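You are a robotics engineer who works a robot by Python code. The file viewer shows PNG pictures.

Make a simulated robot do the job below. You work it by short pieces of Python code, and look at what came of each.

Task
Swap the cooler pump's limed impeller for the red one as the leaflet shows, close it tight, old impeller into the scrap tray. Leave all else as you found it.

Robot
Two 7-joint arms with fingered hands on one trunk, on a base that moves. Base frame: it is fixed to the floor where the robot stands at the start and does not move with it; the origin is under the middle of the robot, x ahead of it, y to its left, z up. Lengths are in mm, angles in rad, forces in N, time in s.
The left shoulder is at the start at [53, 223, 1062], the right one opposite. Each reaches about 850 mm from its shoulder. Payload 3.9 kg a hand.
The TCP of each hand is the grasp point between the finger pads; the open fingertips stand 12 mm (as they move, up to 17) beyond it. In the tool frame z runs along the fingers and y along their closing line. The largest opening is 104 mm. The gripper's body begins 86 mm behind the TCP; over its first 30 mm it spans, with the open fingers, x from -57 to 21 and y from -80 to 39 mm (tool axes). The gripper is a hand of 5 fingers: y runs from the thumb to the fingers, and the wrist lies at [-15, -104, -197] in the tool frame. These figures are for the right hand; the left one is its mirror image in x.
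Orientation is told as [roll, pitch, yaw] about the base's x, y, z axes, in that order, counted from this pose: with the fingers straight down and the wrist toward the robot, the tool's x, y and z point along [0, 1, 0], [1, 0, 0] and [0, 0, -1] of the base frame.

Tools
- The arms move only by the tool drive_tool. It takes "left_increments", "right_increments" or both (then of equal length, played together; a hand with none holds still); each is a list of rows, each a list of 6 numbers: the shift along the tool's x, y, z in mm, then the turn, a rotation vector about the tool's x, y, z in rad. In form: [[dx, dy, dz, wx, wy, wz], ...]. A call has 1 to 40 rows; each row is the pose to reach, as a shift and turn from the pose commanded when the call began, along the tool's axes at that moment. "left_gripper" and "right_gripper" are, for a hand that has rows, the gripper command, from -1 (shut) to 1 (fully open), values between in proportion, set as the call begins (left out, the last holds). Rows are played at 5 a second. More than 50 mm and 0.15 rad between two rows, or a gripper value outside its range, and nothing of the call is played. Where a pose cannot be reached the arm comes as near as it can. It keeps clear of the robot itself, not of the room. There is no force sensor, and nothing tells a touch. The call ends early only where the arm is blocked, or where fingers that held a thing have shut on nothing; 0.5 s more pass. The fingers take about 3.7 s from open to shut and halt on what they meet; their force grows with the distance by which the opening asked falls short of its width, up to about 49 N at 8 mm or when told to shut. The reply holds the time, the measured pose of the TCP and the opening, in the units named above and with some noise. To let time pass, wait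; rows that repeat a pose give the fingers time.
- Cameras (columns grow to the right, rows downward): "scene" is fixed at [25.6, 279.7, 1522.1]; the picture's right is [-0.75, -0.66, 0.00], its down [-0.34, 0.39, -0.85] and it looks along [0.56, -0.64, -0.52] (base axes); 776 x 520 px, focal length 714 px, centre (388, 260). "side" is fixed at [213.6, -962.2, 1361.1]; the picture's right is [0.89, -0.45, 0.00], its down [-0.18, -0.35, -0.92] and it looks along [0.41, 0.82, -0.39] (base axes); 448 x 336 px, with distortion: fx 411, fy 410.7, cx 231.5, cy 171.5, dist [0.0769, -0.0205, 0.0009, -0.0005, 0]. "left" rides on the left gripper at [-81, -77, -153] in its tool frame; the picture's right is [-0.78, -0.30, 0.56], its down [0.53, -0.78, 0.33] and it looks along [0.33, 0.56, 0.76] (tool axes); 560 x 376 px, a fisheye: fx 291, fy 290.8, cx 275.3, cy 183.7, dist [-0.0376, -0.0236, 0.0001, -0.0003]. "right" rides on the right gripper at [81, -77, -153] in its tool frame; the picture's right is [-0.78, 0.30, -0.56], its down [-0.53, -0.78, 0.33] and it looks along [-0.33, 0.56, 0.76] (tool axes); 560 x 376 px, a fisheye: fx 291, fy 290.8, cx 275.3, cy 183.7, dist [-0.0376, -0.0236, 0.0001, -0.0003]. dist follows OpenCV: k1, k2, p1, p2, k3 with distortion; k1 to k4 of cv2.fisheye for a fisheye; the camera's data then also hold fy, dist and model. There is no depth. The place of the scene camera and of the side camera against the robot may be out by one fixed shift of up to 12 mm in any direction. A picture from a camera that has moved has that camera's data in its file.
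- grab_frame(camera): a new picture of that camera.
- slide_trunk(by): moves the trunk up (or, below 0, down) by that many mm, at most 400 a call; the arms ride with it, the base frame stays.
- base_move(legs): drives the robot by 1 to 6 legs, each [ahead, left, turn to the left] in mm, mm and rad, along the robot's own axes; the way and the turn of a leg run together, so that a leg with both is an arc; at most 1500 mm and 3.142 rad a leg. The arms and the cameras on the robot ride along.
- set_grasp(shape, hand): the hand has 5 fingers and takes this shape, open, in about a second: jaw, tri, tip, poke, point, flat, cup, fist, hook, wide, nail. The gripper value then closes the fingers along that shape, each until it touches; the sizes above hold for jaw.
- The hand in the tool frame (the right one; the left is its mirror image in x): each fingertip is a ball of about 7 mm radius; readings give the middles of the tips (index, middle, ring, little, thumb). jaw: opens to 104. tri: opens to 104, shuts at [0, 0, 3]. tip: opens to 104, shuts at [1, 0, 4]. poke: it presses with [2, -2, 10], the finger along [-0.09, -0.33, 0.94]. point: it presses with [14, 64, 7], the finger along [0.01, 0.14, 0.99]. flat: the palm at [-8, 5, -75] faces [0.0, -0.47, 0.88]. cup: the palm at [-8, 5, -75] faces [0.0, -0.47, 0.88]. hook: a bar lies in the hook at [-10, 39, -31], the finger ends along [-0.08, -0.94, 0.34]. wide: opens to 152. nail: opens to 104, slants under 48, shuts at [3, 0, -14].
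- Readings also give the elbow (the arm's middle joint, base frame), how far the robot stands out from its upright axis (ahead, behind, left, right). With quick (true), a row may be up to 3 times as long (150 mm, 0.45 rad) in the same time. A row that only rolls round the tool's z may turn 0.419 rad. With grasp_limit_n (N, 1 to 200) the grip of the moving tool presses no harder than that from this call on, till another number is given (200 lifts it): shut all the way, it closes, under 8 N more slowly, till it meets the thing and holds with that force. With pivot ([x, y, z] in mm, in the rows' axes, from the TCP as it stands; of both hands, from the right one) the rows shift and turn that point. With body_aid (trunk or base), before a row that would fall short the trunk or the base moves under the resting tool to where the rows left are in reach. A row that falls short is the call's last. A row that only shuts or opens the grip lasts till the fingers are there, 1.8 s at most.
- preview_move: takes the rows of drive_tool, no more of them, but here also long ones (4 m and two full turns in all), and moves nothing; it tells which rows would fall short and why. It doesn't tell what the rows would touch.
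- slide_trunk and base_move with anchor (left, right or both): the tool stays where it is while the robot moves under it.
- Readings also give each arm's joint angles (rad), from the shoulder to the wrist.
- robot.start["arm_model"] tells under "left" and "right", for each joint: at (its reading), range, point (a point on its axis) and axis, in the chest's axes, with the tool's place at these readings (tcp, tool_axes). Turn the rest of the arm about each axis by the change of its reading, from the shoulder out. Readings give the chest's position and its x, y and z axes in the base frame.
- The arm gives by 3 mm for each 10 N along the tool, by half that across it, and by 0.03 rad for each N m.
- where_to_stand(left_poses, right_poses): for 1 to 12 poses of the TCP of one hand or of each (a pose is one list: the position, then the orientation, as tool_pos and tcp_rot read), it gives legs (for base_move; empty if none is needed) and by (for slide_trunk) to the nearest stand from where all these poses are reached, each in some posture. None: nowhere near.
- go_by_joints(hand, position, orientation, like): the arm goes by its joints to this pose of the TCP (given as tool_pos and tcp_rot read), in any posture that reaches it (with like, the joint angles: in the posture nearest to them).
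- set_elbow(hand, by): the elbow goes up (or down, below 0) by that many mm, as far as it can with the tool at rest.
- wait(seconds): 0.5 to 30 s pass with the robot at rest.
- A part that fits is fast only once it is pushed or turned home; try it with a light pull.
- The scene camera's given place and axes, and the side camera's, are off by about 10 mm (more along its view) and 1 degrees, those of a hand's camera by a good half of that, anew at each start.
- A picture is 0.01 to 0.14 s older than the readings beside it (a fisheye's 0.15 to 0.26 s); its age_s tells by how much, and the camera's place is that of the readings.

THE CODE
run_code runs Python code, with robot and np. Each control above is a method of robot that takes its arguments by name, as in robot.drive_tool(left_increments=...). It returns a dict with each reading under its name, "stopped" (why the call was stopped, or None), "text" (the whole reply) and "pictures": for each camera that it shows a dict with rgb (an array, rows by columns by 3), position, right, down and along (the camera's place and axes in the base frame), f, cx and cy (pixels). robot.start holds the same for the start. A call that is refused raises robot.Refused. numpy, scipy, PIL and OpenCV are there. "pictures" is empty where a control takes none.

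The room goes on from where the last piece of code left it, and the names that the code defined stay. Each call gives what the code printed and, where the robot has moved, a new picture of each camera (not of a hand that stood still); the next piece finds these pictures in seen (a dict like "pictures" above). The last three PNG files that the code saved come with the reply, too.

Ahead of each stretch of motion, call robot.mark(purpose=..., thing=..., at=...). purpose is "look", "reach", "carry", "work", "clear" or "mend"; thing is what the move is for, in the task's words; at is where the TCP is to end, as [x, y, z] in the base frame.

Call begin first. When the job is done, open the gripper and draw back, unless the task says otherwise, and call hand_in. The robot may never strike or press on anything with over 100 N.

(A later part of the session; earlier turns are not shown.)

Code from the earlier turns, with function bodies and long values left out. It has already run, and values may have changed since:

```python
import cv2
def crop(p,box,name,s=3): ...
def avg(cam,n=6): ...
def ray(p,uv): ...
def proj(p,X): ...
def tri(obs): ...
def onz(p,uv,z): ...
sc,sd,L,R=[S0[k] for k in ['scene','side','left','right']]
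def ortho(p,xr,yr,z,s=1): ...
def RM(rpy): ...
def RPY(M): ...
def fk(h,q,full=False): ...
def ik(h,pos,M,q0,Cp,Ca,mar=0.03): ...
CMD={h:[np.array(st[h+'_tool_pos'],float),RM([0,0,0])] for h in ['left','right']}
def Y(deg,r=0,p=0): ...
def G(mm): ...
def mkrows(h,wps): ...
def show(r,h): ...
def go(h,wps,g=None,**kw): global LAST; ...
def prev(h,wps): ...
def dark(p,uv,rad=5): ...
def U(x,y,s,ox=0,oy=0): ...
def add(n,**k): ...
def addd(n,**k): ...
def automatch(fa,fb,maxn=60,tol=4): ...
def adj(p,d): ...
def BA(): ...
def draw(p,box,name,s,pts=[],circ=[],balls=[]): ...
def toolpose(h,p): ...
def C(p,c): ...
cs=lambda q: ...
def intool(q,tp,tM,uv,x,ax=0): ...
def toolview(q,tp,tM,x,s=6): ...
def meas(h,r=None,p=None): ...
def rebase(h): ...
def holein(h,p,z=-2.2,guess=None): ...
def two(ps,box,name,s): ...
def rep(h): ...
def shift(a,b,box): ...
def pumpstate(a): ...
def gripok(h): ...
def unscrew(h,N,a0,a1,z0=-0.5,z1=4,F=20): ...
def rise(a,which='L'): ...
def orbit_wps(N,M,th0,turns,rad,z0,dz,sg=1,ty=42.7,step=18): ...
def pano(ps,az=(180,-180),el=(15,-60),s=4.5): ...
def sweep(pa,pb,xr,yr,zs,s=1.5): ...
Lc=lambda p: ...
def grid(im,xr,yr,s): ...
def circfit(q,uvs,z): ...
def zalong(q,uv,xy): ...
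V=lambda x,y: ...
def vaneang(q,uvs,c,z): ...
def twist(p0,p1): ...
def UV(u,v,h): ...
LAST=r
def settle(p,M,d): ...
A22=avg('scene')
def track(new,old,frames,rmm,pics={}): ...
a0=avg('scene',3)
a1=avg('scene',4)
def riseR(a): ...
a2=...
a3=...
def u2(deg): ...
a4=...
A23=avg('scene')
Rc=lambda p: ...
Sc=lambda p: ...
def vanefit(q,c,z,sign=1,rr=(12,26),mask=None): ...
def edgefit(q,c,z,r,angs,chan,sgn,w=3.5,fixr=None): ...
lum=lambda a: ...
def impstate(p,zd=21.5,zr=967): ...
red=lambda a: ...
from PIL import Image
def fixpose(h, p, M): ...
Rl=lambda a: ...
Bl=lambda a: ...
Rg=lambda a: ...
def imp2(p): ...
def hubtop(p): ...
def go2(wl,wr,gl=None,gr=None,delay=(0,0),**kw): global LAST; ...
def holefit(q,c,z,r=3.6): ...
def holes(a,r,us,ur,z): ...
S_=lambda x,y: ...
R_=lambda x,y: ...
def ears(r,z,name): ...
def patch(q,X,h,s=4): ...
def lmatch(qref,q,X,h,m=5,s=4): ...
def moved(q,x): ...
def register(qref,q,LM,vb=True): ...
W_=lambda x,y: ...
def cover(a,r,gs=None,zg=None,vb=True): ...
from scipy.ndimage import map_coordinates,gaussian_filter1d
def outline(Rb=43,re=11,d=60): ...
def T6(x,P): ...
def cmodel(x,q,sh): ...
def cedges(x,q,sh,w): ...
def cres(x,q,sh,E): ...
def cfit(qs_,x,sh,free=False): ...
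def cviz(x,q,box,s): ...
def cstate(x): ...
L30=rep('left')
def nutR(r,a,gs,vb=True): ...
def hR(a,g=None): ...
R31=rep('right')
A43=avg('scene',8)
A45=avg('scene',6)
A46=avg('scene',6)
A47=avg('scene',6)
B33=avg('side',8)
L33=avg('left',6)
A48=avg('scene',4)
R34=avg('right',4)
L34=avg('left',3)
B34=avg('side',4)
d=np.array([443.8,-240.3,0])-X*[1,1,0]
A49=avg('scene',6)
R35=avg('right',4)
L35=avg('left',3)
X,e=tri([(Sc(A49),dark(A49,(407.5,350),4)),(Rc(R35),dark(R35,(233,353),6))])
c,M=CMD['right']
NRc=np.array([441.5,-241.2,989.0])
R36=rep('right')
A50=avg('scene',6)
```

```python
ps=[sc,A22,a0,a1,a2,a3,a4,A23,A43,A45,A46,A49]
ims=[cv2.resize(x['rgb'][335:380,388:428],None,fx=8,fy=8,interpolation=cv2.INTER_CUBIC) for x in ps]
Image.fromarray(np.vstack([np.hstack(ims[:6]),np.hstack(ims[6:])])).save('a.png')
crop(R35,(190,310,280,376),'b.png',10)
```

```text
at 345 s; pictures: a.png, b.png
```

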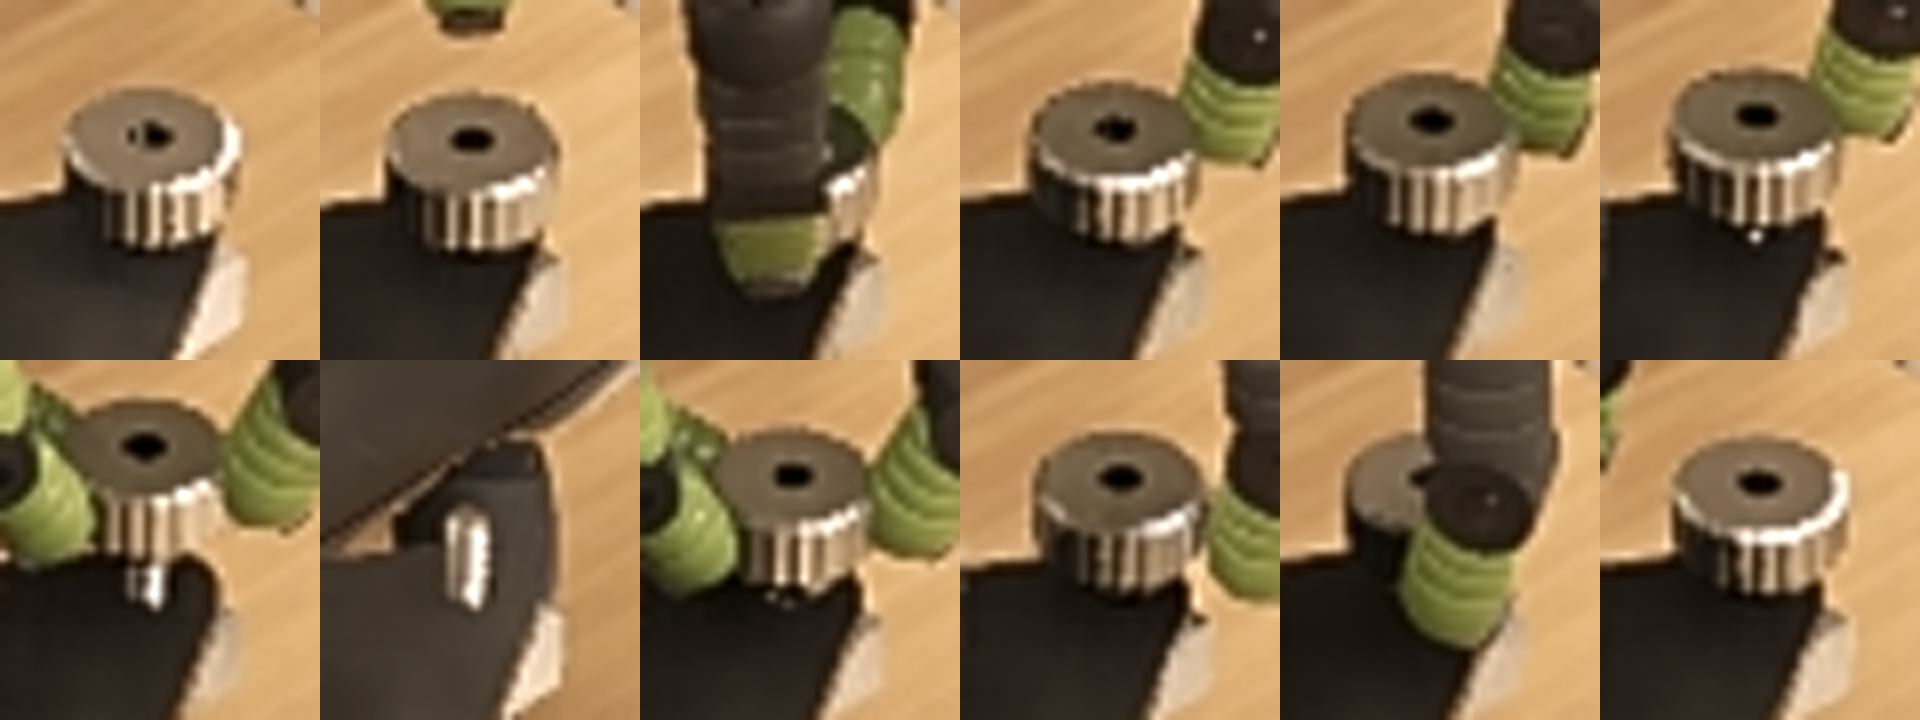

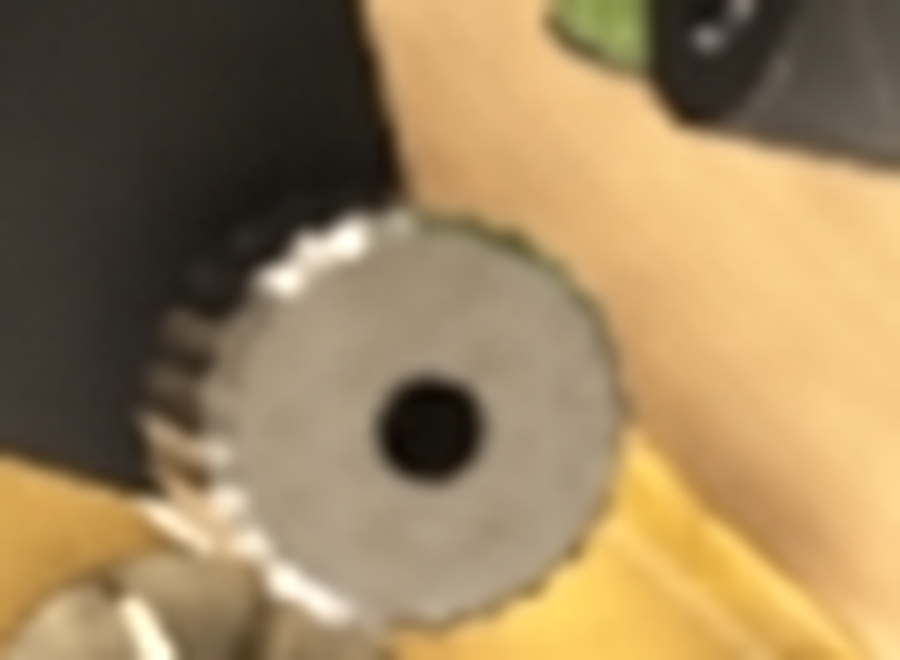

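```python
def tips(h): t=LAST[h+'_fingertips'];return [t[0],t[1],t[4]]
def twistsig(h):
    t=LAST[h+'_fingertips'];return round(t[4][0]-(t[0][0]+t[1][0])/2,1)
def pumpok(a,ref):
    k=shift(ref,a,(350,420,405,440))
    if k[2]<0.8 or np.hypot(k[0],k[1])>3: raise RuntimeError('pump moved %s'%(k,))
    return k
def turn(h,N,y0,y1,lim=20,dz=-0.3,st=0.3):
    go(h,[(N,Y(y0))]*4+[(N+[0,0,dz],Y(y1),35,st)],g=G(14),grasp_limit_n=lim)
    p=rep(h);print('   twist',twistsig(h));return p
def back(h,y0,op=33):
    c,M=CMD[h];go(h,[(c,M)]*3+[(c,Y(y0),35,0.4)],g=G(op));return rep(h)
robot.mark(purpose='work',thing='right knurled nut: screw down',at=[442,-241,986])
NRc=np.array([441.4,-242.0,988.4]);HIST=[]
for i in range(2):
    p1=turn('right',NRc,41,-58);a1_=avg('scene',3);print('   pump',pumpok(a1_,A49))
    p2=back('right',41);a2_=avg('scene',6);print('   pump',pumpok(a2_,A49),riseR(a2_),np.round(dark(a2_,(407,350.5),4),2))
    NRc[2]-=0.27;HIST.append((p1,a1_,p2,a2_))
two([HIST[0][0],HIST[0][2],HIST[1][0],HIST[1][2]],(240,190,320,290),'a.png',5.5);two([A50,HIST[0][3],HIST[1][3]],(380,315,440,385),'b.png',9)
```

```text
right t 348.5 stop None pos [442.1, -241.5, 987.5] cmd [ 441.4 -242.   988.1] rot [  0.1  -0.2 -58.2] cmd [  0.   0. -58.] open 16.7
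   tips [[8.5, 15.1, 4.7], [-9.0, 14.2, 3.6], [0.3, -17.4, 2.4]] [ 442.2 -241.6  987.3] (array([283.3, 237.4]), array([-0. ,  0.8, -2.2]))
   twist 0.6
   pump (0.0, 0.0, 0.98)
right t 352.2 stop None pos [441.9, -242.6, 989.2] cmd [ 441.4 -242.   988.1] rot [ 0.1  0.2 40.7] cmd [ 0.  0. 41.] open 32.8
   tips [[7.8, 23.3, 3.8], [-8.8, 24.1, 4.3], [0.5, -25.8, 3.5]] [ 442.  -241.2  988.6] (array([281.7, 238.5]), array([ 0.9, -0.5, -2.2]))
   pump (0.0, 0.0, 1.0) (2.7, (0.2, -0.2, 0.93), (0.8, -2.0, 0.94)) [407.5  350.07]
right t 355.6 stop None pos [442.0, -240.7, 989.1] cmd [ 441.4 -242.   987.8] rot [ -0.4   0.1 -58.7] cmd [  0.   0. -58.] open 17.6
   tips [[10.0, 15.9, 4.3], [-10.0, 15.6, 4.3], [-0.3, -15.6, 1.9]] [ 442.4 -240.7  988.4] (array([283.4, 236.7]), array([ 0.1,  1.3, -2.2]))
   twist -0.3
   pump (0.0, 0.0, 0.99)
right t 358.5 stop None pos [442.4, -240.5, 989.4] cmd [ 441.4 -242.   987.8] rot [ 0.1  0.1 40.9] cmd [ 0.  0. 41.] open 34.1
   tips [[8.7, 23.8, 4.2], [-9.0, 22.5, 3.7], [-0.5, -23.6, 3.0]] [ 442.  -240.4  988.3] (array([287.9, 236.4]), array([-3. ,  3.1, -2.2]))
   pump (0.0, 0.0, 1.0) (2.7, (0.2, 0.0, 0.92), (1.0, -1.8, 0.94)) [407.53 350.27]
at 359 s; pictures: scene, side, a.png, b.png
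```

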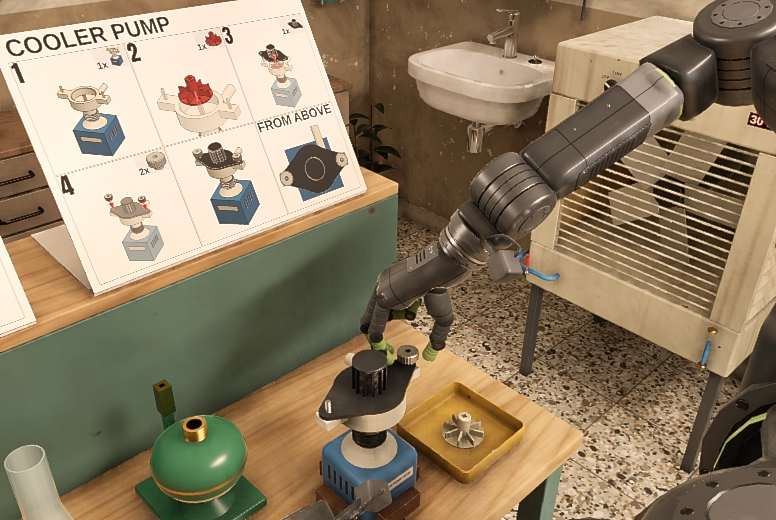

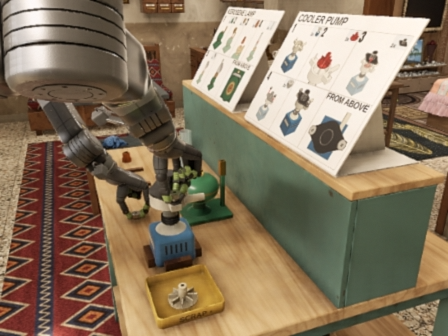

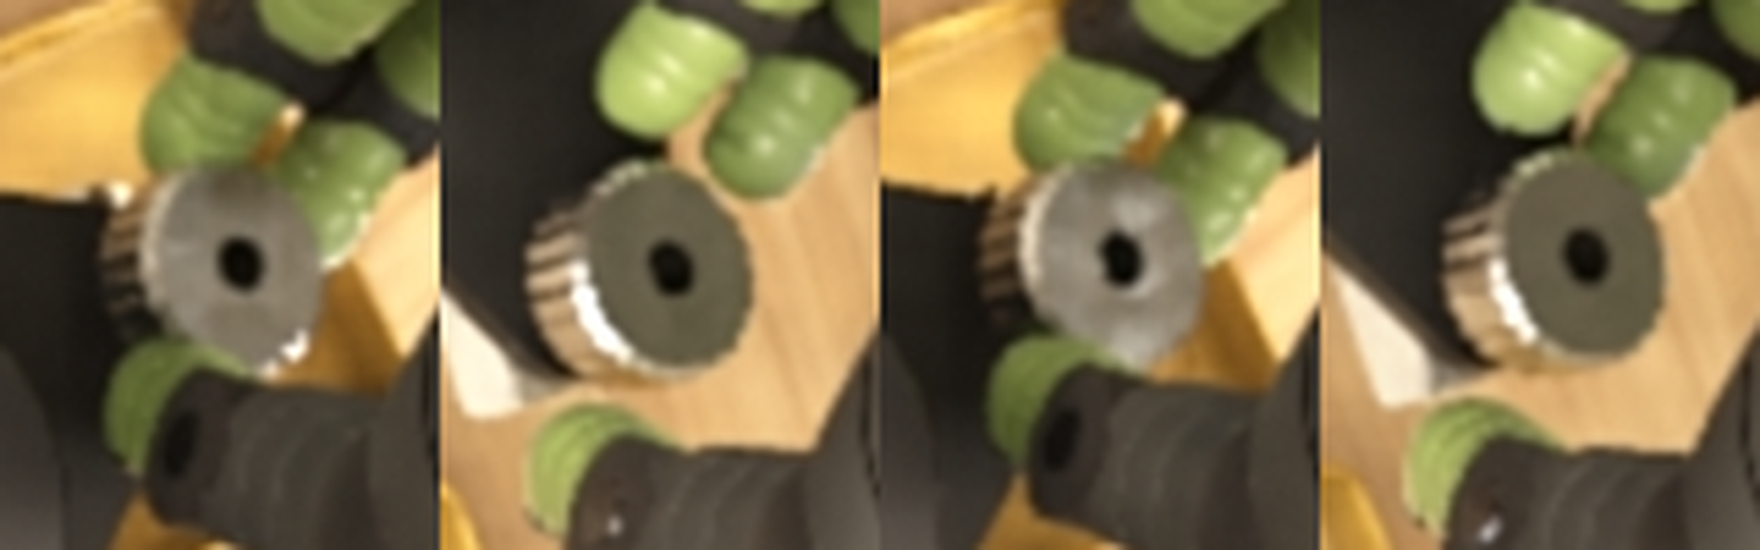

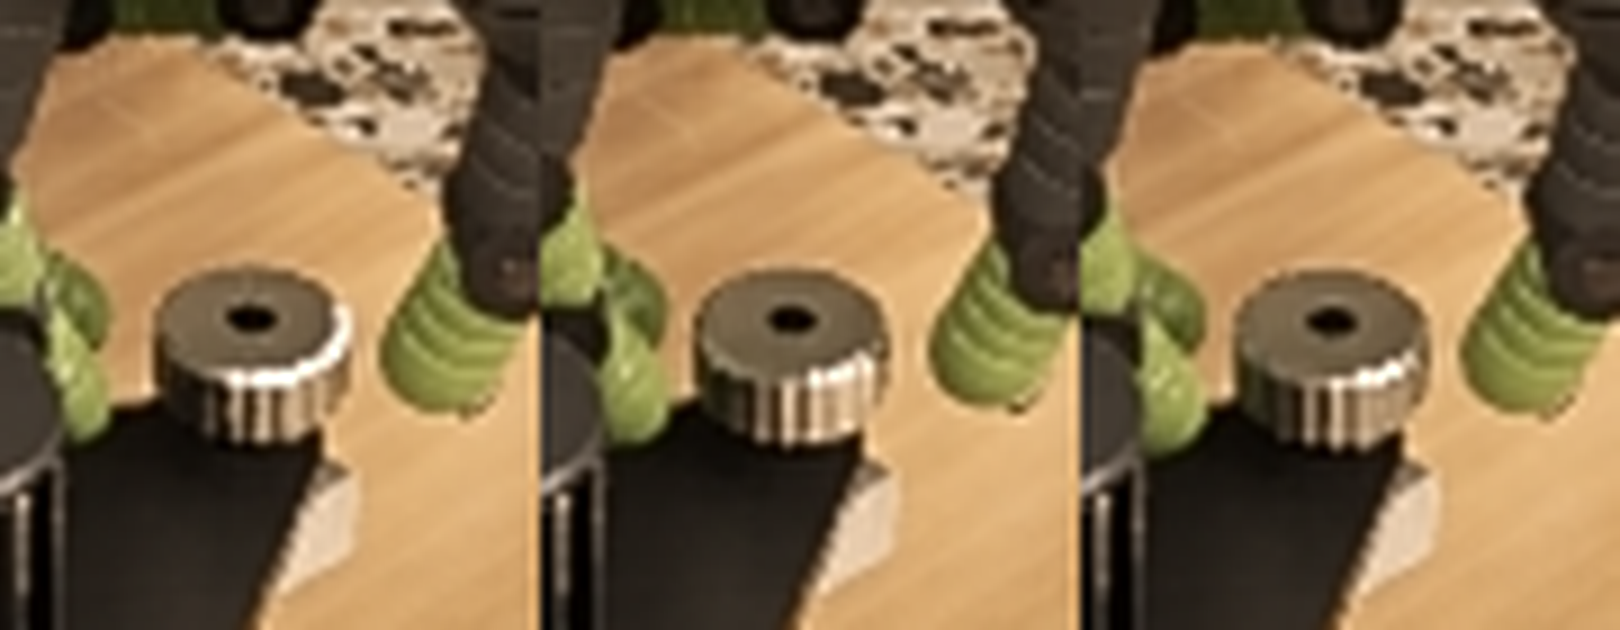

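```python
for i in range(7):
    p1=turn('right',NRc,41,-58);a1_=avg('scene',3);k=pumpok(a1_,A49);print('   pump',k)
    if abs(twistsig('right'))>2.5 or np.hypot(k[0],k[1])>1: print('stiff');HIST.append((p1,a1_,p1,a1_));break
    p2=back('right',41);a2_=avg('scene',6);print('   pump',pumpok(a2_,A49),riseR(a2_),np.round(dark(a2_,(407,350.5),4),2))
    NRc[2]-=0.27;HIST.append((p1,a1_,p2,a2_))
two([x[0] for x in HIST[-4:]],(240,190,320,290),'a.png',5.5);two([A22,HIST[-2][3],HIST[-1][3]],(380,315,440,385),'b.png',9)
```

```text
right t 361.7 stop None pos [443.5, -239.1, 986.8] cmd [ 441.4 -242.   987.6] rot [  0.1  -0.1 -58.6] cmd [  0.   0. -58.] open 18.2
   tips [[9.2, 14.9, 3.0], [-8.8, 17.0, 4.0], [0.3, -16.2, 2.5]] [ 443.2 -240.   987. ] (array([285.5, 237.1]), array([-1.5,  1.8, -2.2]))
   twist 0.1
   pump (0.4, -0.4, 0.97)
right t 364.7 stop None pos [442.5, -240.2, 988.0] cmd [ 441.4 -242.   987.6] rot [-0.1  0.  41. ] cmd [ 0.  0. 41.] open 33.0
   tips [[9.2, 23.1, 4.1], [-8.2, 24.1, 4.1], [-0.2, -23.4, 2.9]] [ 442.  -240.   987.6] (array([288.3, 236.5]), array([-3.3,  3.2, -2.2]))
   pump (0.2, 0.0, 0.99) (2.4, (0.4, 0.0, 0.94), (0.8, -1.6, 0.9)) [407.47 350.5 ]
right t 368.1 stop None pos [441.0, -238.8, 988.3] cmd [ 441.4 -242.   987.3] rot [ -0.1   0.1 -58.3] cmd [  0.   0. -58.] open 17.1
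   tips [[9.2, 13.7, 2.8], [-8.9, 16.0, 4.1], [1.0, -15.9, 2.8]] [ 441.5 -240.   987.5] (array([285.7, 238. ]), array([-1.8,  1.3, -2.2]))
   twist 0.9
   pump (0.8, 0.4, 0.96)
right t 371.1 stop None pos [441.9, -240.2, 988.7] cmd [ 441.4 -242.   987.3] rot [-0.3 -0.1 40.9] cmd [ 0.  0. 41.] open 33.4
   tips [[9.6, 24.1, 4.2], [-9.3, 23.3, 3.8], [0.2, -24.4, 2.6]] [ 442.1 -239.8  988.2] (array([284.8, 239.4]), array([-1.5,  0.1, -2.2]))
   pump (0.2, 0.0, 0.99) (2.1, (0.6, 0.0, 0.92), (1.0, -1.4, 0.94)) [407.53 350.72]
right t 374.4 stop None pos [442.2, -240.3, 988.0] cmd [ 441.4 -242.   987. ] rot [ -0.1  -0.2 -58.6] cmd [  0.   0. -58.] open 16.8
   tips [[10.2, 13.6, 4.1], [-8.4, 15.9, 3.1], [1.2, -16.1, 3.1]] [ 442.4 -240.6  987.2] (array([285.2, 238.1]), array([-1.5,  1.1, -2.2]))
   twist 0.3
   pump (0.6, 0.2, 0.96)
right t 377.5 stop None pos [441.8, -241.2, 986.4] cmd [ 441.4 -242.   987. ] rot [-0.1 -0.1 40.6] cmd [ 0.  0. 41.] open 32.7
   tips [[9.1, 22.8, 4.4], [-8.6, 23.0, 3.6], [0.4, -23.7, 3.2]] [ 442.2 -241.   986.4] (array([284.6, 239.6]), array([-1.4, -0. , -2.2]))
   pump (0.4, 0.0, 0.99) (1.8, (0.6, 0.0, 0.93), (1.0, -1.2, 0.92)) [407.59 350.89]
right t 380.9 stop None pos [442.0, -240.6, 987.0] cmd [ 441.4 -242.   986.8] rot [ -0.1  -0.1 -58.4] cmd [  0.   0. -58.] open 16.9
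   tips [[9.6, 14.4, 4.9], [-9.2, 14.9, 4.0], [0.1, -17.0, 3.5]] [ 442.  -240.8  987. ] (array([283.9, 237.2]), array([-0.4,  1.2, -2.2]))
   twist -0.1
   pump (0.4, 0.0, 0.99)
right t 383.9 stop None pos [441.4, -240.5, 986.8] cmd [ 441.4 -242.   986.8] rot [-0.1 -0.1 40.7] cmd [ 0.  0. 41.] open 32.5
   tips [[9.4, 24.0, 3.8], [-8.8, 23.6, 4.2], [-0.2, -24.7, 2.9]] [ 441.4 -240.7  986.8] (array([285.6, 239.8]), array([-2.1,  0.1, -2.2]))
   pump (0.4, 0.0, 0.99) (1.5, (0.6, 0.0, 0.93), (1.0, -1.0, 0.95)) [407.57 351.  ]
right t 387.1 stop None pos [443.2, -239.8, 987.3] cmd [ 441.4 -242.   986.5] rot [  0.   -0.1 -58.5] cmd [  0.   0. -58.] open 16.9
   tips [[9.9, 15.0, 4.4], [-8.5, 14.4, 4.4], [0.9, -15.8, 3.3]] [ 442.4 -240.4  987.2] (array([283.8, 237.2]), array([-0.3,  1.1, -2.2]))
   twist 0.2
   pump (0.4, 0.0, 0.99)
right t 390.2 stop None pos [441.6, -240.9, 986.9] cmd [ 441.4 -242.   986.5] rot [ 0.2  0.2 40.9] cmd [ 0.  0. 41.] open 32.8
   tips [[9.5, 23.1, 4.2], [-8.0, 23.1, 4.5], [0.4, -24.2, 3.2]] [ 441.8 -240.7  986.4] (array([285.5, 238.6]), array([-1.8,  0.8, -2.2]))
   pump (0.4, 0.0, 0.99) (1.5, (0.6, 0.0, 0.93), (1.0, -1.0, 0.93)) [407.48 351.09]
right t 393.5 stop None pos [441.0, -241.0, 986.2] cmd [ 441.4 -242.   986.2] rot [  0.1  -0.2 -58.2] cmd [  0.   0. -58.] open 17.1
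   tips [[9.6, 13.6, 4.5], [-9.4, 15.8, 4.0], [0.7, -16.9, 1.5]] [ 441.7 -241.2  986.5] (array([284.6, 238.3]), array([-1.1,  0.7, -2.2]))
   twist 0.6
   pump (0.6, 0.2, 0.95)
right t 396.5 stop None pos [440.2, -242.6, 986.6] cmd [ 441.4 -242.   986.2] rot [ 0.   0.4 40.9] cmd [ 0.  0. 41.] open 35.6
   tips [[8.7, 23.8, 4.1], [-9.6, 24.4, 3.7], [-0.1, -24.7, 2.3]] [ 440.6 -242.1  986.5] (array([290. , 234.6]), array([-4.1,  5. , -2.2]))
   pump (0.2, 0.0, 0.99) (1.2, (0.4, 0.0, 0.93), (1.0, -0.8, 0.94)) [407.59 351.3 ]
right t 399.6 stop None pos [442.6, -241.6, 986.5] cmd [ 441.4 -242.   985.9] rot [  0.2   0.3 -58.4] cmd [  0.   0. -58.] open 19.4
   tips [[9.0, 14.6, 4.5], [-8.1, 16.9, 3.5], [1.5, -15.9, 2.0]] [ 442.2 -241.5  986.1] (array([284.1, 236.6]), array([-0.4,  1.6, -2.2]))
   twist 1.0
   pump (0.6, -0.2, 0.97)
right t 402.7 stop None pos [441.2, -241.6, 987.6] cmd [ 441.4 -242.   985.9] rot [ 0.3 -0.1 40.9] cmd [ 0.  0. 41.] open 34.4
   tips [[8.7, 23.3, 4.2], [-7.9, 23.1, 3.5], [-0.1, -25.5, 2.9]] [ 441.9 -241.6  986.7] (array([284.3, 240.1]), array([-1.3, -0.5, -2.2]))
   pump (0.2, 0.0, 0.99) (0.6, (0.4, 0.0, 0.94), (1.0, -0.4, 0.92)) [407.45 351.59]
at 403 s; pictures: scene, side, a.png, b.png
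```

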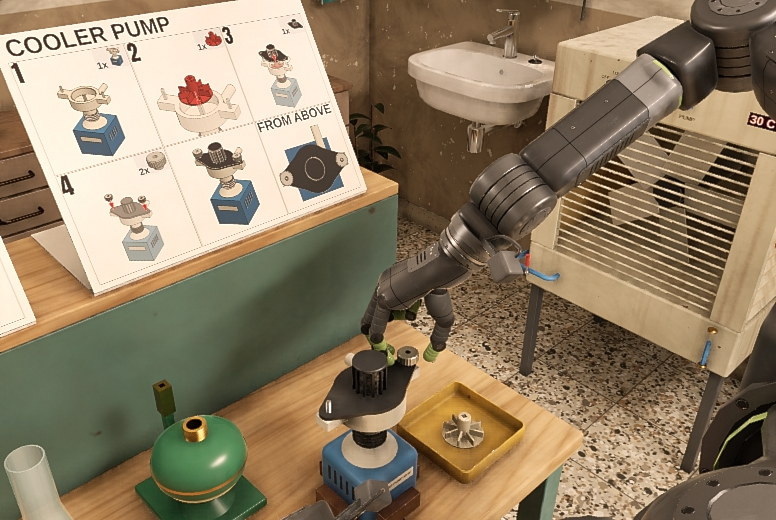

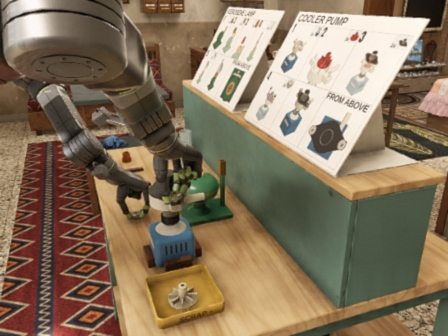

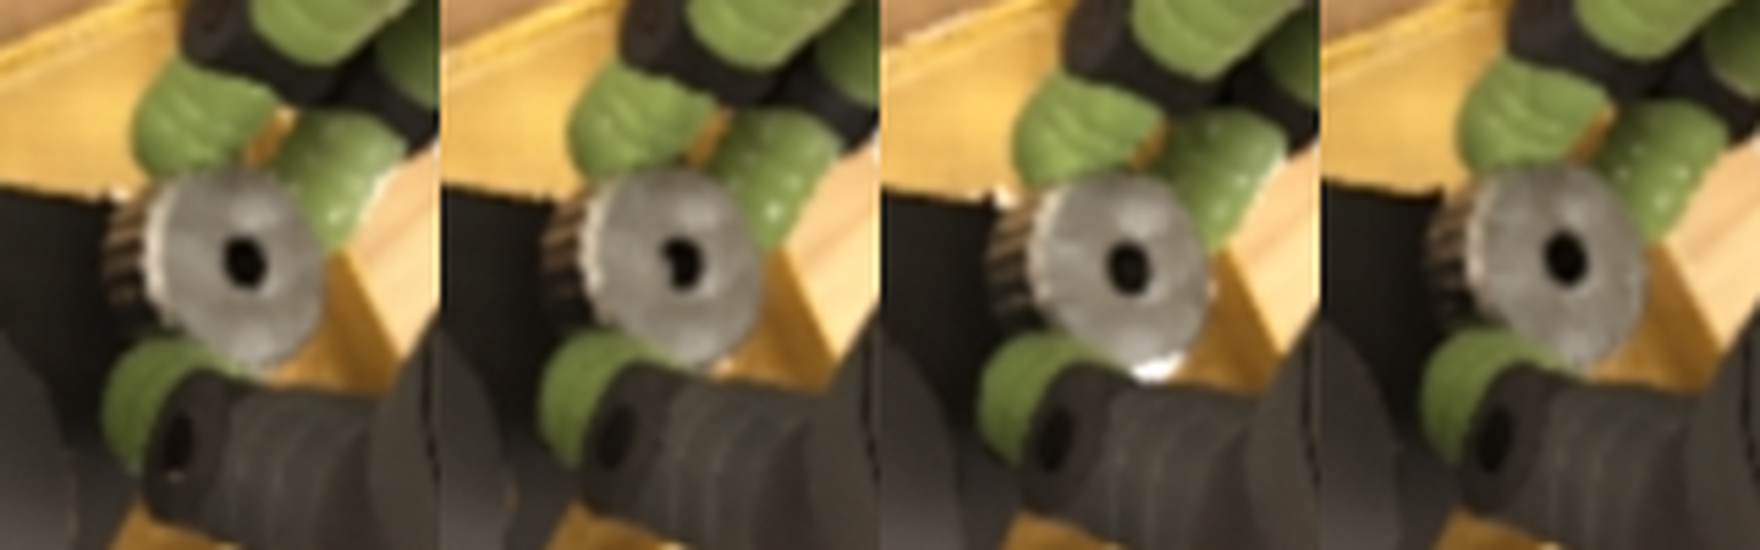

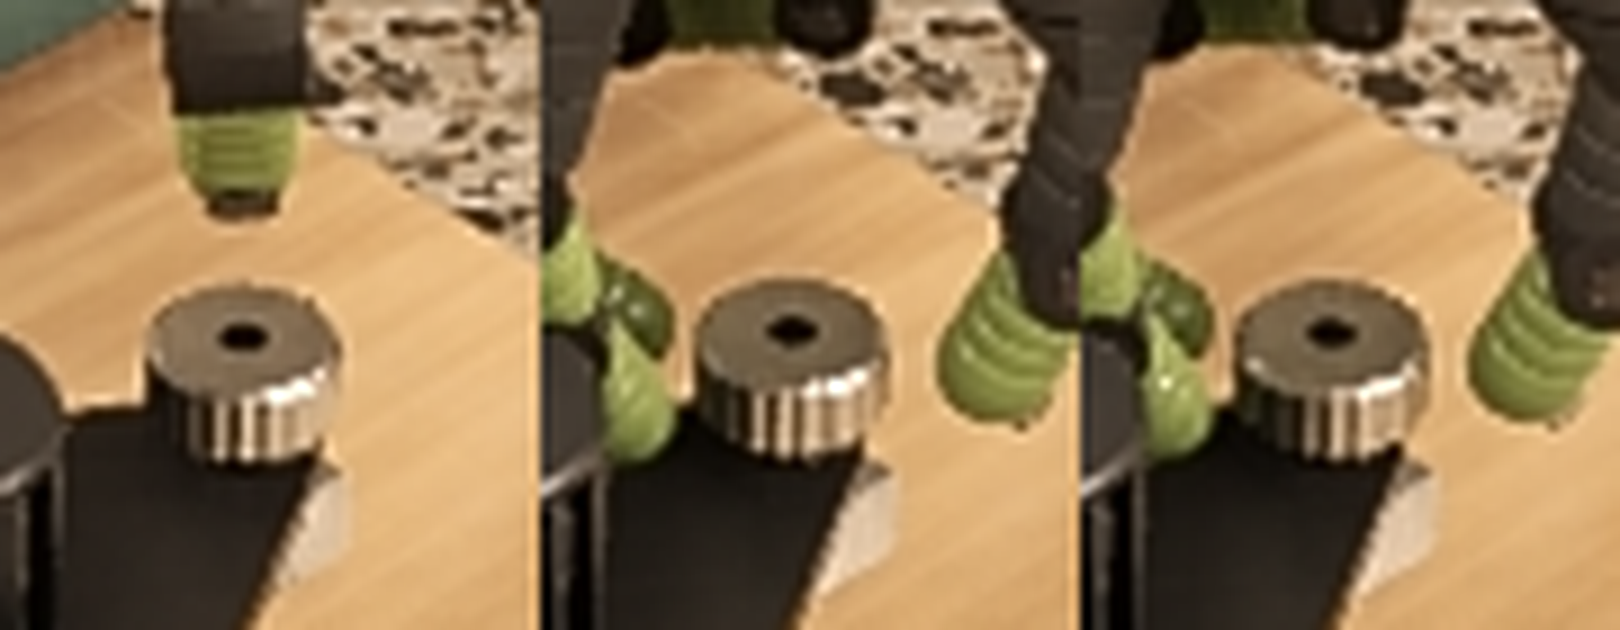

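```python
def turnparts(h,N,ys,lim=20,ref=None,close=True):
    out=[]
    for j,y in enumerate(ys[1:]):
        w=([(N,Y(ys[0]))]*4 if (j==0 and close) else [])+[(N+[0,0,-0.1*(j+1)],Y(y),35,0.3)]
        go(h,w,g=G(14),grasp_limit_n=lim);p=rep(h);a=avg('scene',3);out.append(p)
        k=pumpok(a,ref) if ref is not None else (0,0,1);t=twistsig(h);print('   twist',t,'pump',k)
        if abs(t)>2.8 or np.hypot(k[0],k[1])>1.3: print('STIFF');return out,True
    return out,False
NRc[2]=986.2;print(NRc)
p1=turn('right',NRc,41,-58);a1_=avg('scene',3);k=pumpok(a1_,A49);print('   pump',k)
o=[p1];stiff=abs(twistsig('right'))>2.5
if not stiff:
    p2=back('right',41);a2_=avg('scene',6);print('   pump',pumpok(a2_,A49),riseR(a2_),np.round(dark(a2_,(407,351.5),4),2))
    o2,stiff=turnparts('right',NRc,[41,-8,-58],ref=A49);o+=o2
two(o,(240,190,320,290),'a.png',5.5)
```

```text
[ 441.4 -242.   986.2]
right t 406.1 stop None pos [442.6, -240.2, 986.5] cmd [ 441.4 -242.   985.9] rot [ -0.2   0.2 -58.4] cmd [  0.   0. -58.] open 18.0
   tips [[7.5, 14.3, 4.5], [-8.0, 16.1, 3.0], [0.5, -15.6, 3.1]] [ 442.1 -240.6  986.1] (array([284.1, 237.1]), array([-0.5,  1.3, -2.2]))
   twist 0.8
   pump (0.6, 0.0, 0.98)
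right t 409.0 stop None pos [441.2, -241.9, 985.7] cmd [ 441.4 -242.   985.9] rot [-0.1  0.  41. ] cmd [ 0.  0. 41.] open 33.4
   tips [[8.4, 23.7, 4.8], [-8.1, 22.6, 3.8], [0.3, -25.1, 3.1]] [ 441.2 -241.3  985.5] (array([288.2, 235.3]), array([-2.9,  3.9, -2.2]))
   pump (0.2, 0.0, 0.99) (0.3, (0.4, 0.0, 0.94), (0.8, -0.2, 0.94)) [407.55 351.87]
right t 411.8 stop None pos [440.9, -241.8, 986.7] cmd [ 441.4 -242.   986.1] rot [ 0.   0.  -8.1] cmd [ 0.  0. -8.] open 18.8
   tips [[9.1, 15.7, 4.0], [-7.8, 16.6, 3.3], [-1.2, -15.8, 1.8]] [ 441.2 -240.6  985.8] (array([284.6, 237.2]), array([-0.9,  1.4, -2.2]))
   twist -1.8 pump (0.2, 0.0, 0.98)
right t 412.8 stop None pos [441.4, -239.7, 985.7] cmd [ 441.4 -242.   986. ] rot [  0.1  -0.2 -58.3] cmd [  0.   0. -58.] open 18.9
   tips [[9.1, 15.7, 4.0], [-7.8, 16.6, 3.3], [-0.2, -15.9, 2.1]] [ 440.6 -240.3  985.2] (array([283.3, 235.9]), array([ 0.3,  1.8, -2.2]))
   twist -0.8 pump (0.2, 0.0, 0.98)
at 413 s; pictures: scene, right, side, a.png
```

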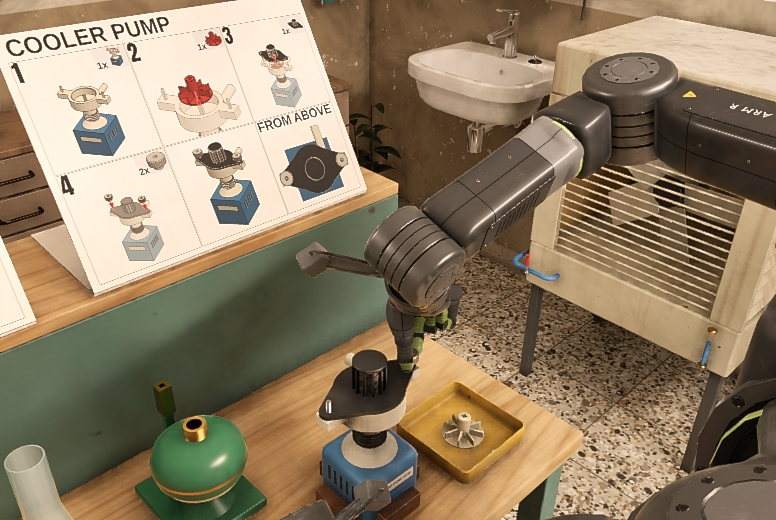

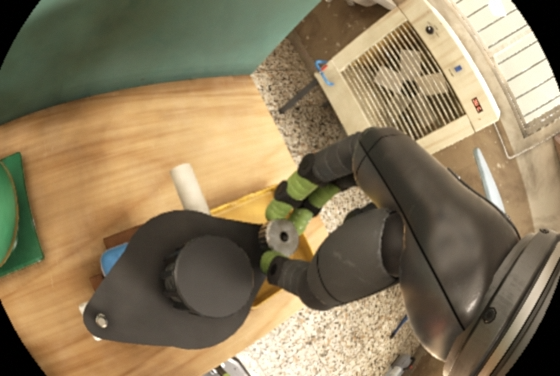

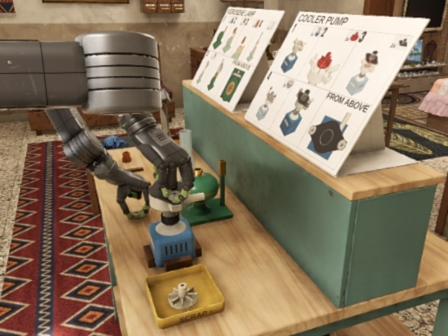

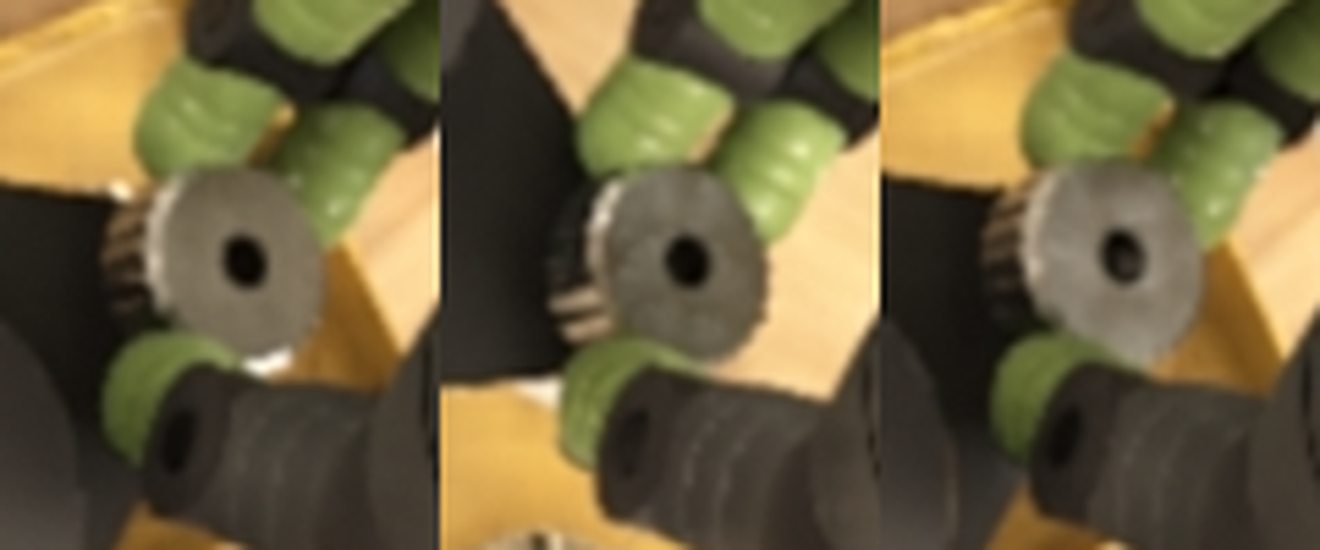

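```python
p2=back('right',41);a2_=avg('scene',8);print('   pump',pumpok(a2_,A49),riseR(a2_),np.round(dark(a2_,(407,351.5),4),2))
A51=a2_
o,stiff=turnparts('right',NRc,[41,8,-25,-58],lim=25,ref=A49)
two([p2]+o,(240,190,320,290),'a.png',5.5)
two([A22,A51],(380,315,440,385),'b.png',9)
```

```text
right t 415.8 stop None pos [441.3, -240.9, 985.7] cmd [ 441.4 -242.   986. ] rot [ 0.1  0.4 41.2] cmd [ 0.  0. 41.] open 33.6
   tips [[9.7, 24.2, 4.2], [-7.8, 24.4, 4.3], [-0.1, -23.0, 1.8]] [ 441.1 -240.9  985.9] (array([287.5, 236. ]), array([-2.6,  3.2, -2.2]))
   pump (0.2, 0.0, 0.99) (0.3, (0.2, 0.0, 0.93), (1.0, -0.2, 0.94)) [407.54 351.93]
right t 418.1 stop None pos [440.3, -240.4, 986.4] cmd [ 441.4 -242.   986.1] rot [ 0.1 -0.2  8. ] cmd [0. 0. 8.] open 17.3
   tips [[8.7, 15.4, 3.9], [-8.3, 15.6, 4.2], [-4.2, -16.2, 2.3]] [ 441.4 -240.4  985.9] (array([284.9, 238. ]), array([-1.2,  1. , -2.2]))
   twist -4.4 pump (0.0, 0.0, 0.98)
STIFF
at 418 s; pictures: scene, right, side, a.png, b.png
```

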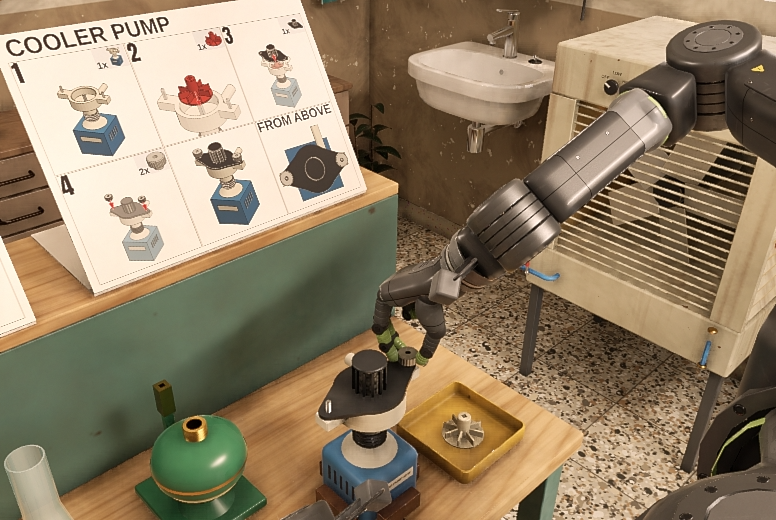

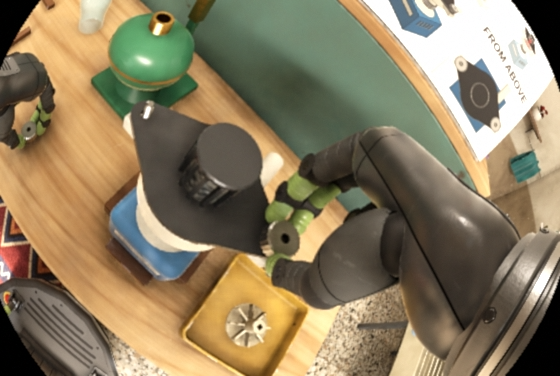

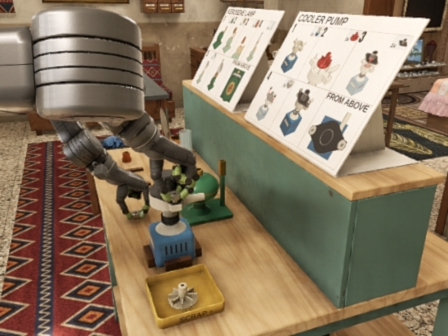

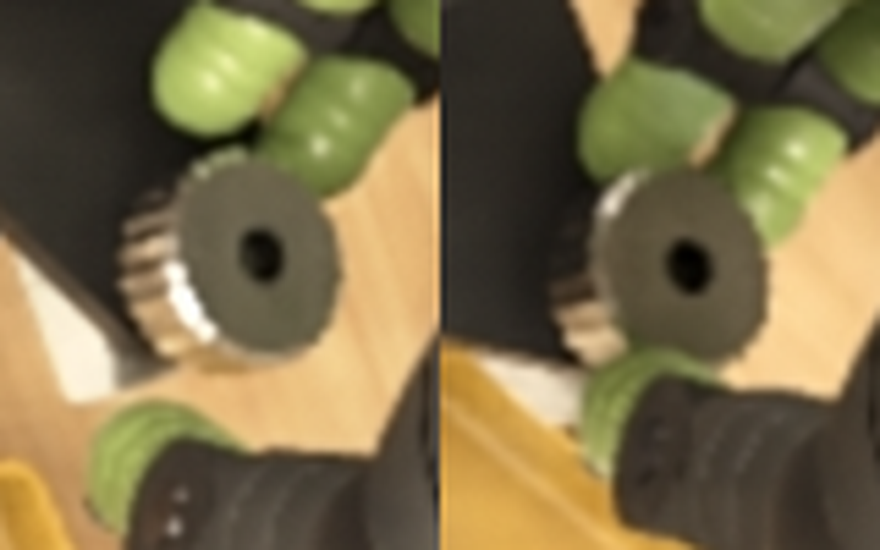

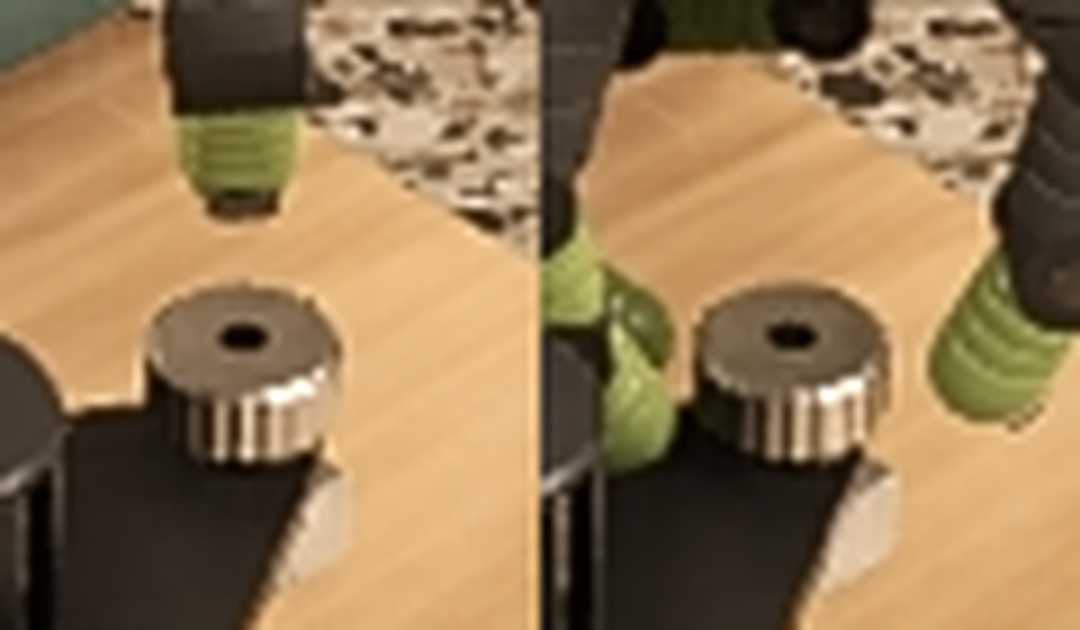

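```python
def unwrap(q,X,r=12.6,zs=np.arange(-1,-12,-0.2),th=np.arange(0,360,0.5)):
    T,Z=np.meshgrid(np.radians(th),zs);W=np.stack([X[0]+r*np.cos(T),X[1]+r*np.sin(T),X[2]+Z],-1).reshape(-1,3)
    uv=proj(q,W).astype(np.float32).reshape(T.shape+(2,));return cv2.remap(q['rgb'],uv[...,0],uv[...,1],cv2.INTER_CUBIC)
def knurl(h,p,zt=-3.3):
    q=C(p,h);tp,tM=toolpose(h,p);X=onz(q,holein(h,p)[0],tp[2]-zt);return unwrap(q,X)
def knurlS(a,g=(407.3,351.8)):
    q=Sc(a);X=onz(q,dark(a,g,4),989.3);return unwrap(q,X)
R37=avg('right',10);A52=avg('scene',10)
rows=[knurl('right',x) for x in (R36,p2,R37)]+[knurlS(x) for x in (sc,A22,A51,A52)]
Image.fromarray(np.vstack(rows)[:,100:520]).resize((1680,55*len(rows)*2),Image.BICUBIC).save('a.png')
q=Rc(R35);X=onz(q,dark(R35,(233,353),6),992);Image.fromarray(ortho(q,(X[0]-18,X[0]+18),(X[1]-18,X[1]+18),992,20)).save('b.png')
```

```text
at 418 s; pictures: a.png, b.png
```

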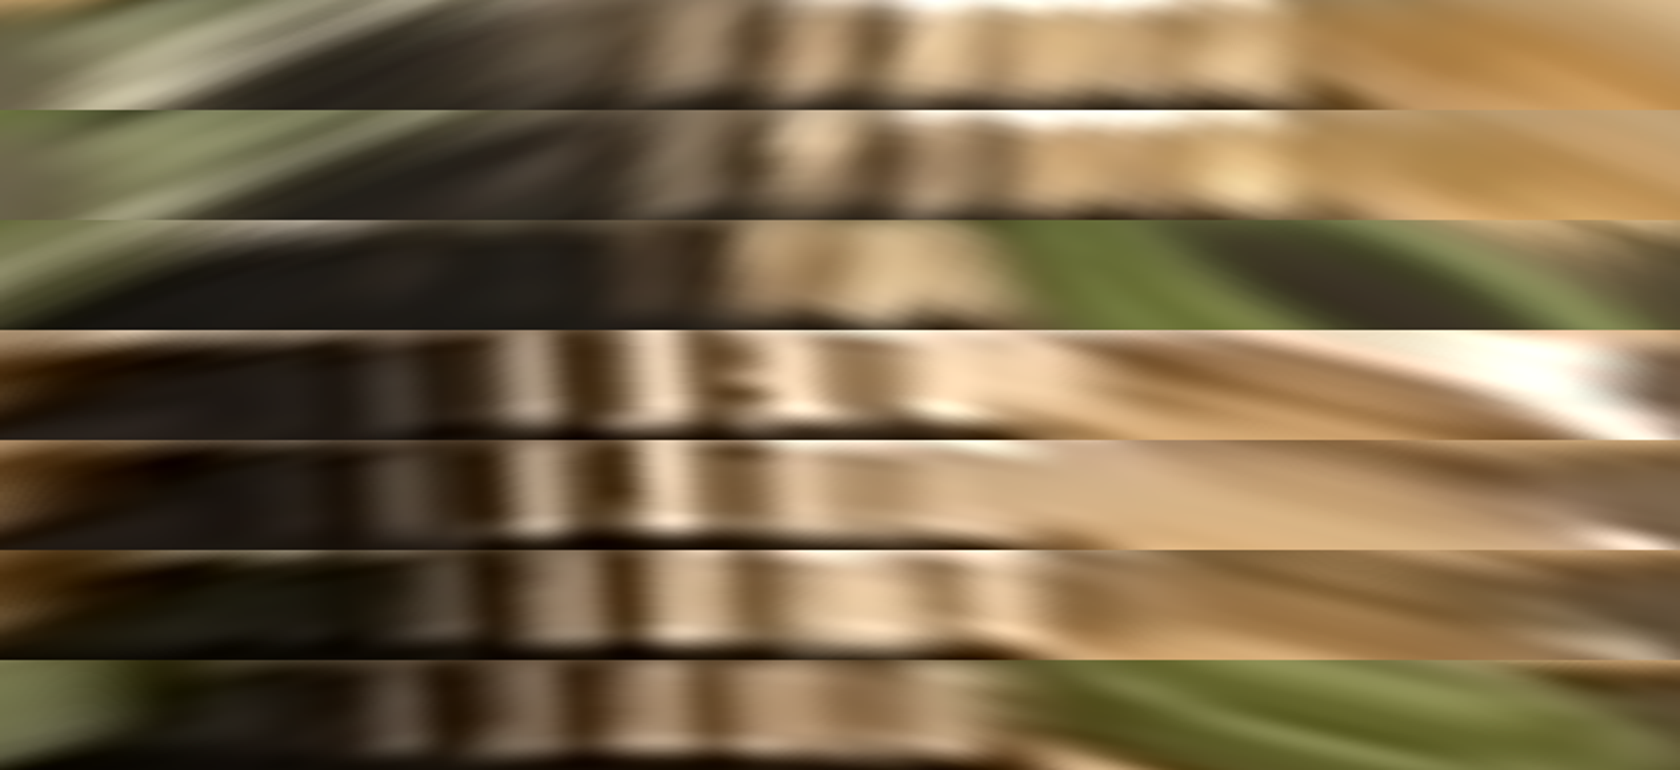

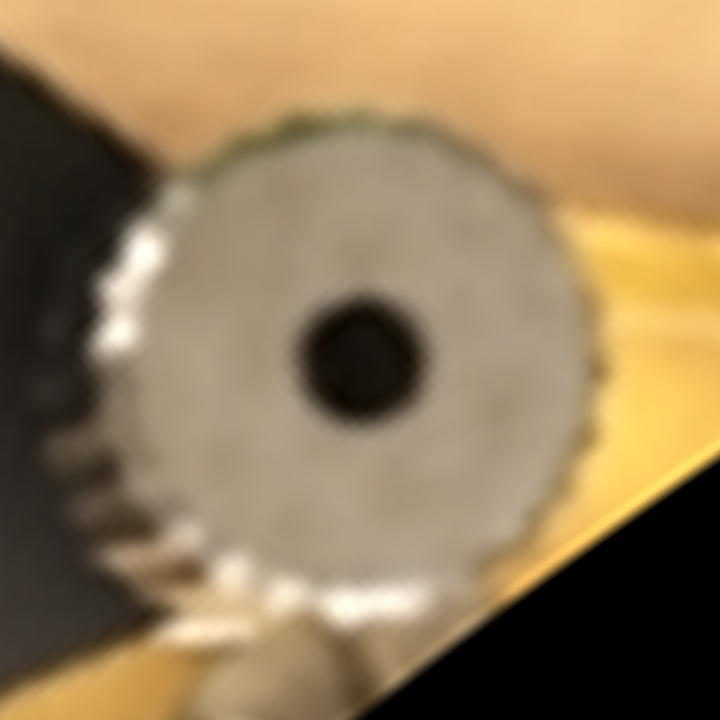

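```python
def kph(im,a0,a1,per=15.):
    g=im[15:42].astype(float).mean((0,2));g=np.log(g+20);g=g-gaussian_filter1d(g,14,mode='wrap');th=np.arange(0,360,.5)
    w=np.where((th>a0)&(th<a1),np.sin(np.pi*(th-a0)/(a1-a0))**2,0);z=(g*w*np.exp(2j*np.pi*th/per)).sum()/w.sum();return round(np.degrees(np.angle(z))/360*per%per,1),round(abs(z),3)
print([kph(knurlS(x),90,175) for x in (sc,A22,A51,A52)])
S_l=[A52];R_l=[R37]
for y in (-14.5,-22):
    go('right',[(CMD['right'][0],Y(y),35,0.14)]);p=rep('right');a=avg('scene',10);S_l.append(a);R_l.append(p)
    k=pumpok(a,A49);print('   twist',twistsig('right'),k,'phase',kph(knurlS(a),90,175))
    if abs(twistsig('right'))>7.5 or np.hypot(k[0],k[1])>1.5:break
two(R_l,(240,190,320,290),'a.png',5.5);two(S_l,(385,330,430,380),'b.png',12)
rows=[knurl('right',x) for x in R_l]+[knurlS(x) for x in S_l]
Image.fromarray(np.vstack(rows)[:,100:520]).resize((1680,55*len(rows)*2),Image.BICUBIC).save('c.png')
```

```text
[(np.float64(11.8), np.float64(0.178)), (np.float64(13.1), np.float64(0.174)), (np.float64(0.6), np.float64(0.142)), (np.float64(11.1), np.float64(0.124))]
right t 419.3 stop None pos [441.1, -241.3, 985.5] cmd [ 441.4 -242.   986.1] rot [ -0.2   0.1 -14.6] cmd [  0.    0.  -14.5] open 17.3
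   tips [[8.7, 15.4, 3.9], [-9.7, 15.0, 2.6], [-2.7, -16.7, 2.1]] [ 441.3 -241.   985.5] (array([283.4, 236.6]), array([ 0.1,  1.3, -2.2]))
   twist -2.2 (0.2, 0.0, 0.99) phase (np.float64(5.7), np.float64(0.158))
right t 420.0 stop None pos [441.0, -241.7, 985.6] cmd [ 441.4 -242.   986.1] rot [  0.1   0.  -21.7] cmd [  0.   0. -22.] open 16.8
   tips [[7.4, 16.2, 3.7], [-8.0, 15.0, 3.9], [-2.7, -16.7, 2.1]] [ 441.2 -241.4  985. ] (array([282.3, 236.8]), array([ 0.8,  0.8, -2.2]))
   twist -2.4 (0.2, 0.0, 0.97) phase (np.float64(14.3), np.float64(0.149))
at 420 s; pictures: scene, right, side, a.png, b.png, c.png
```

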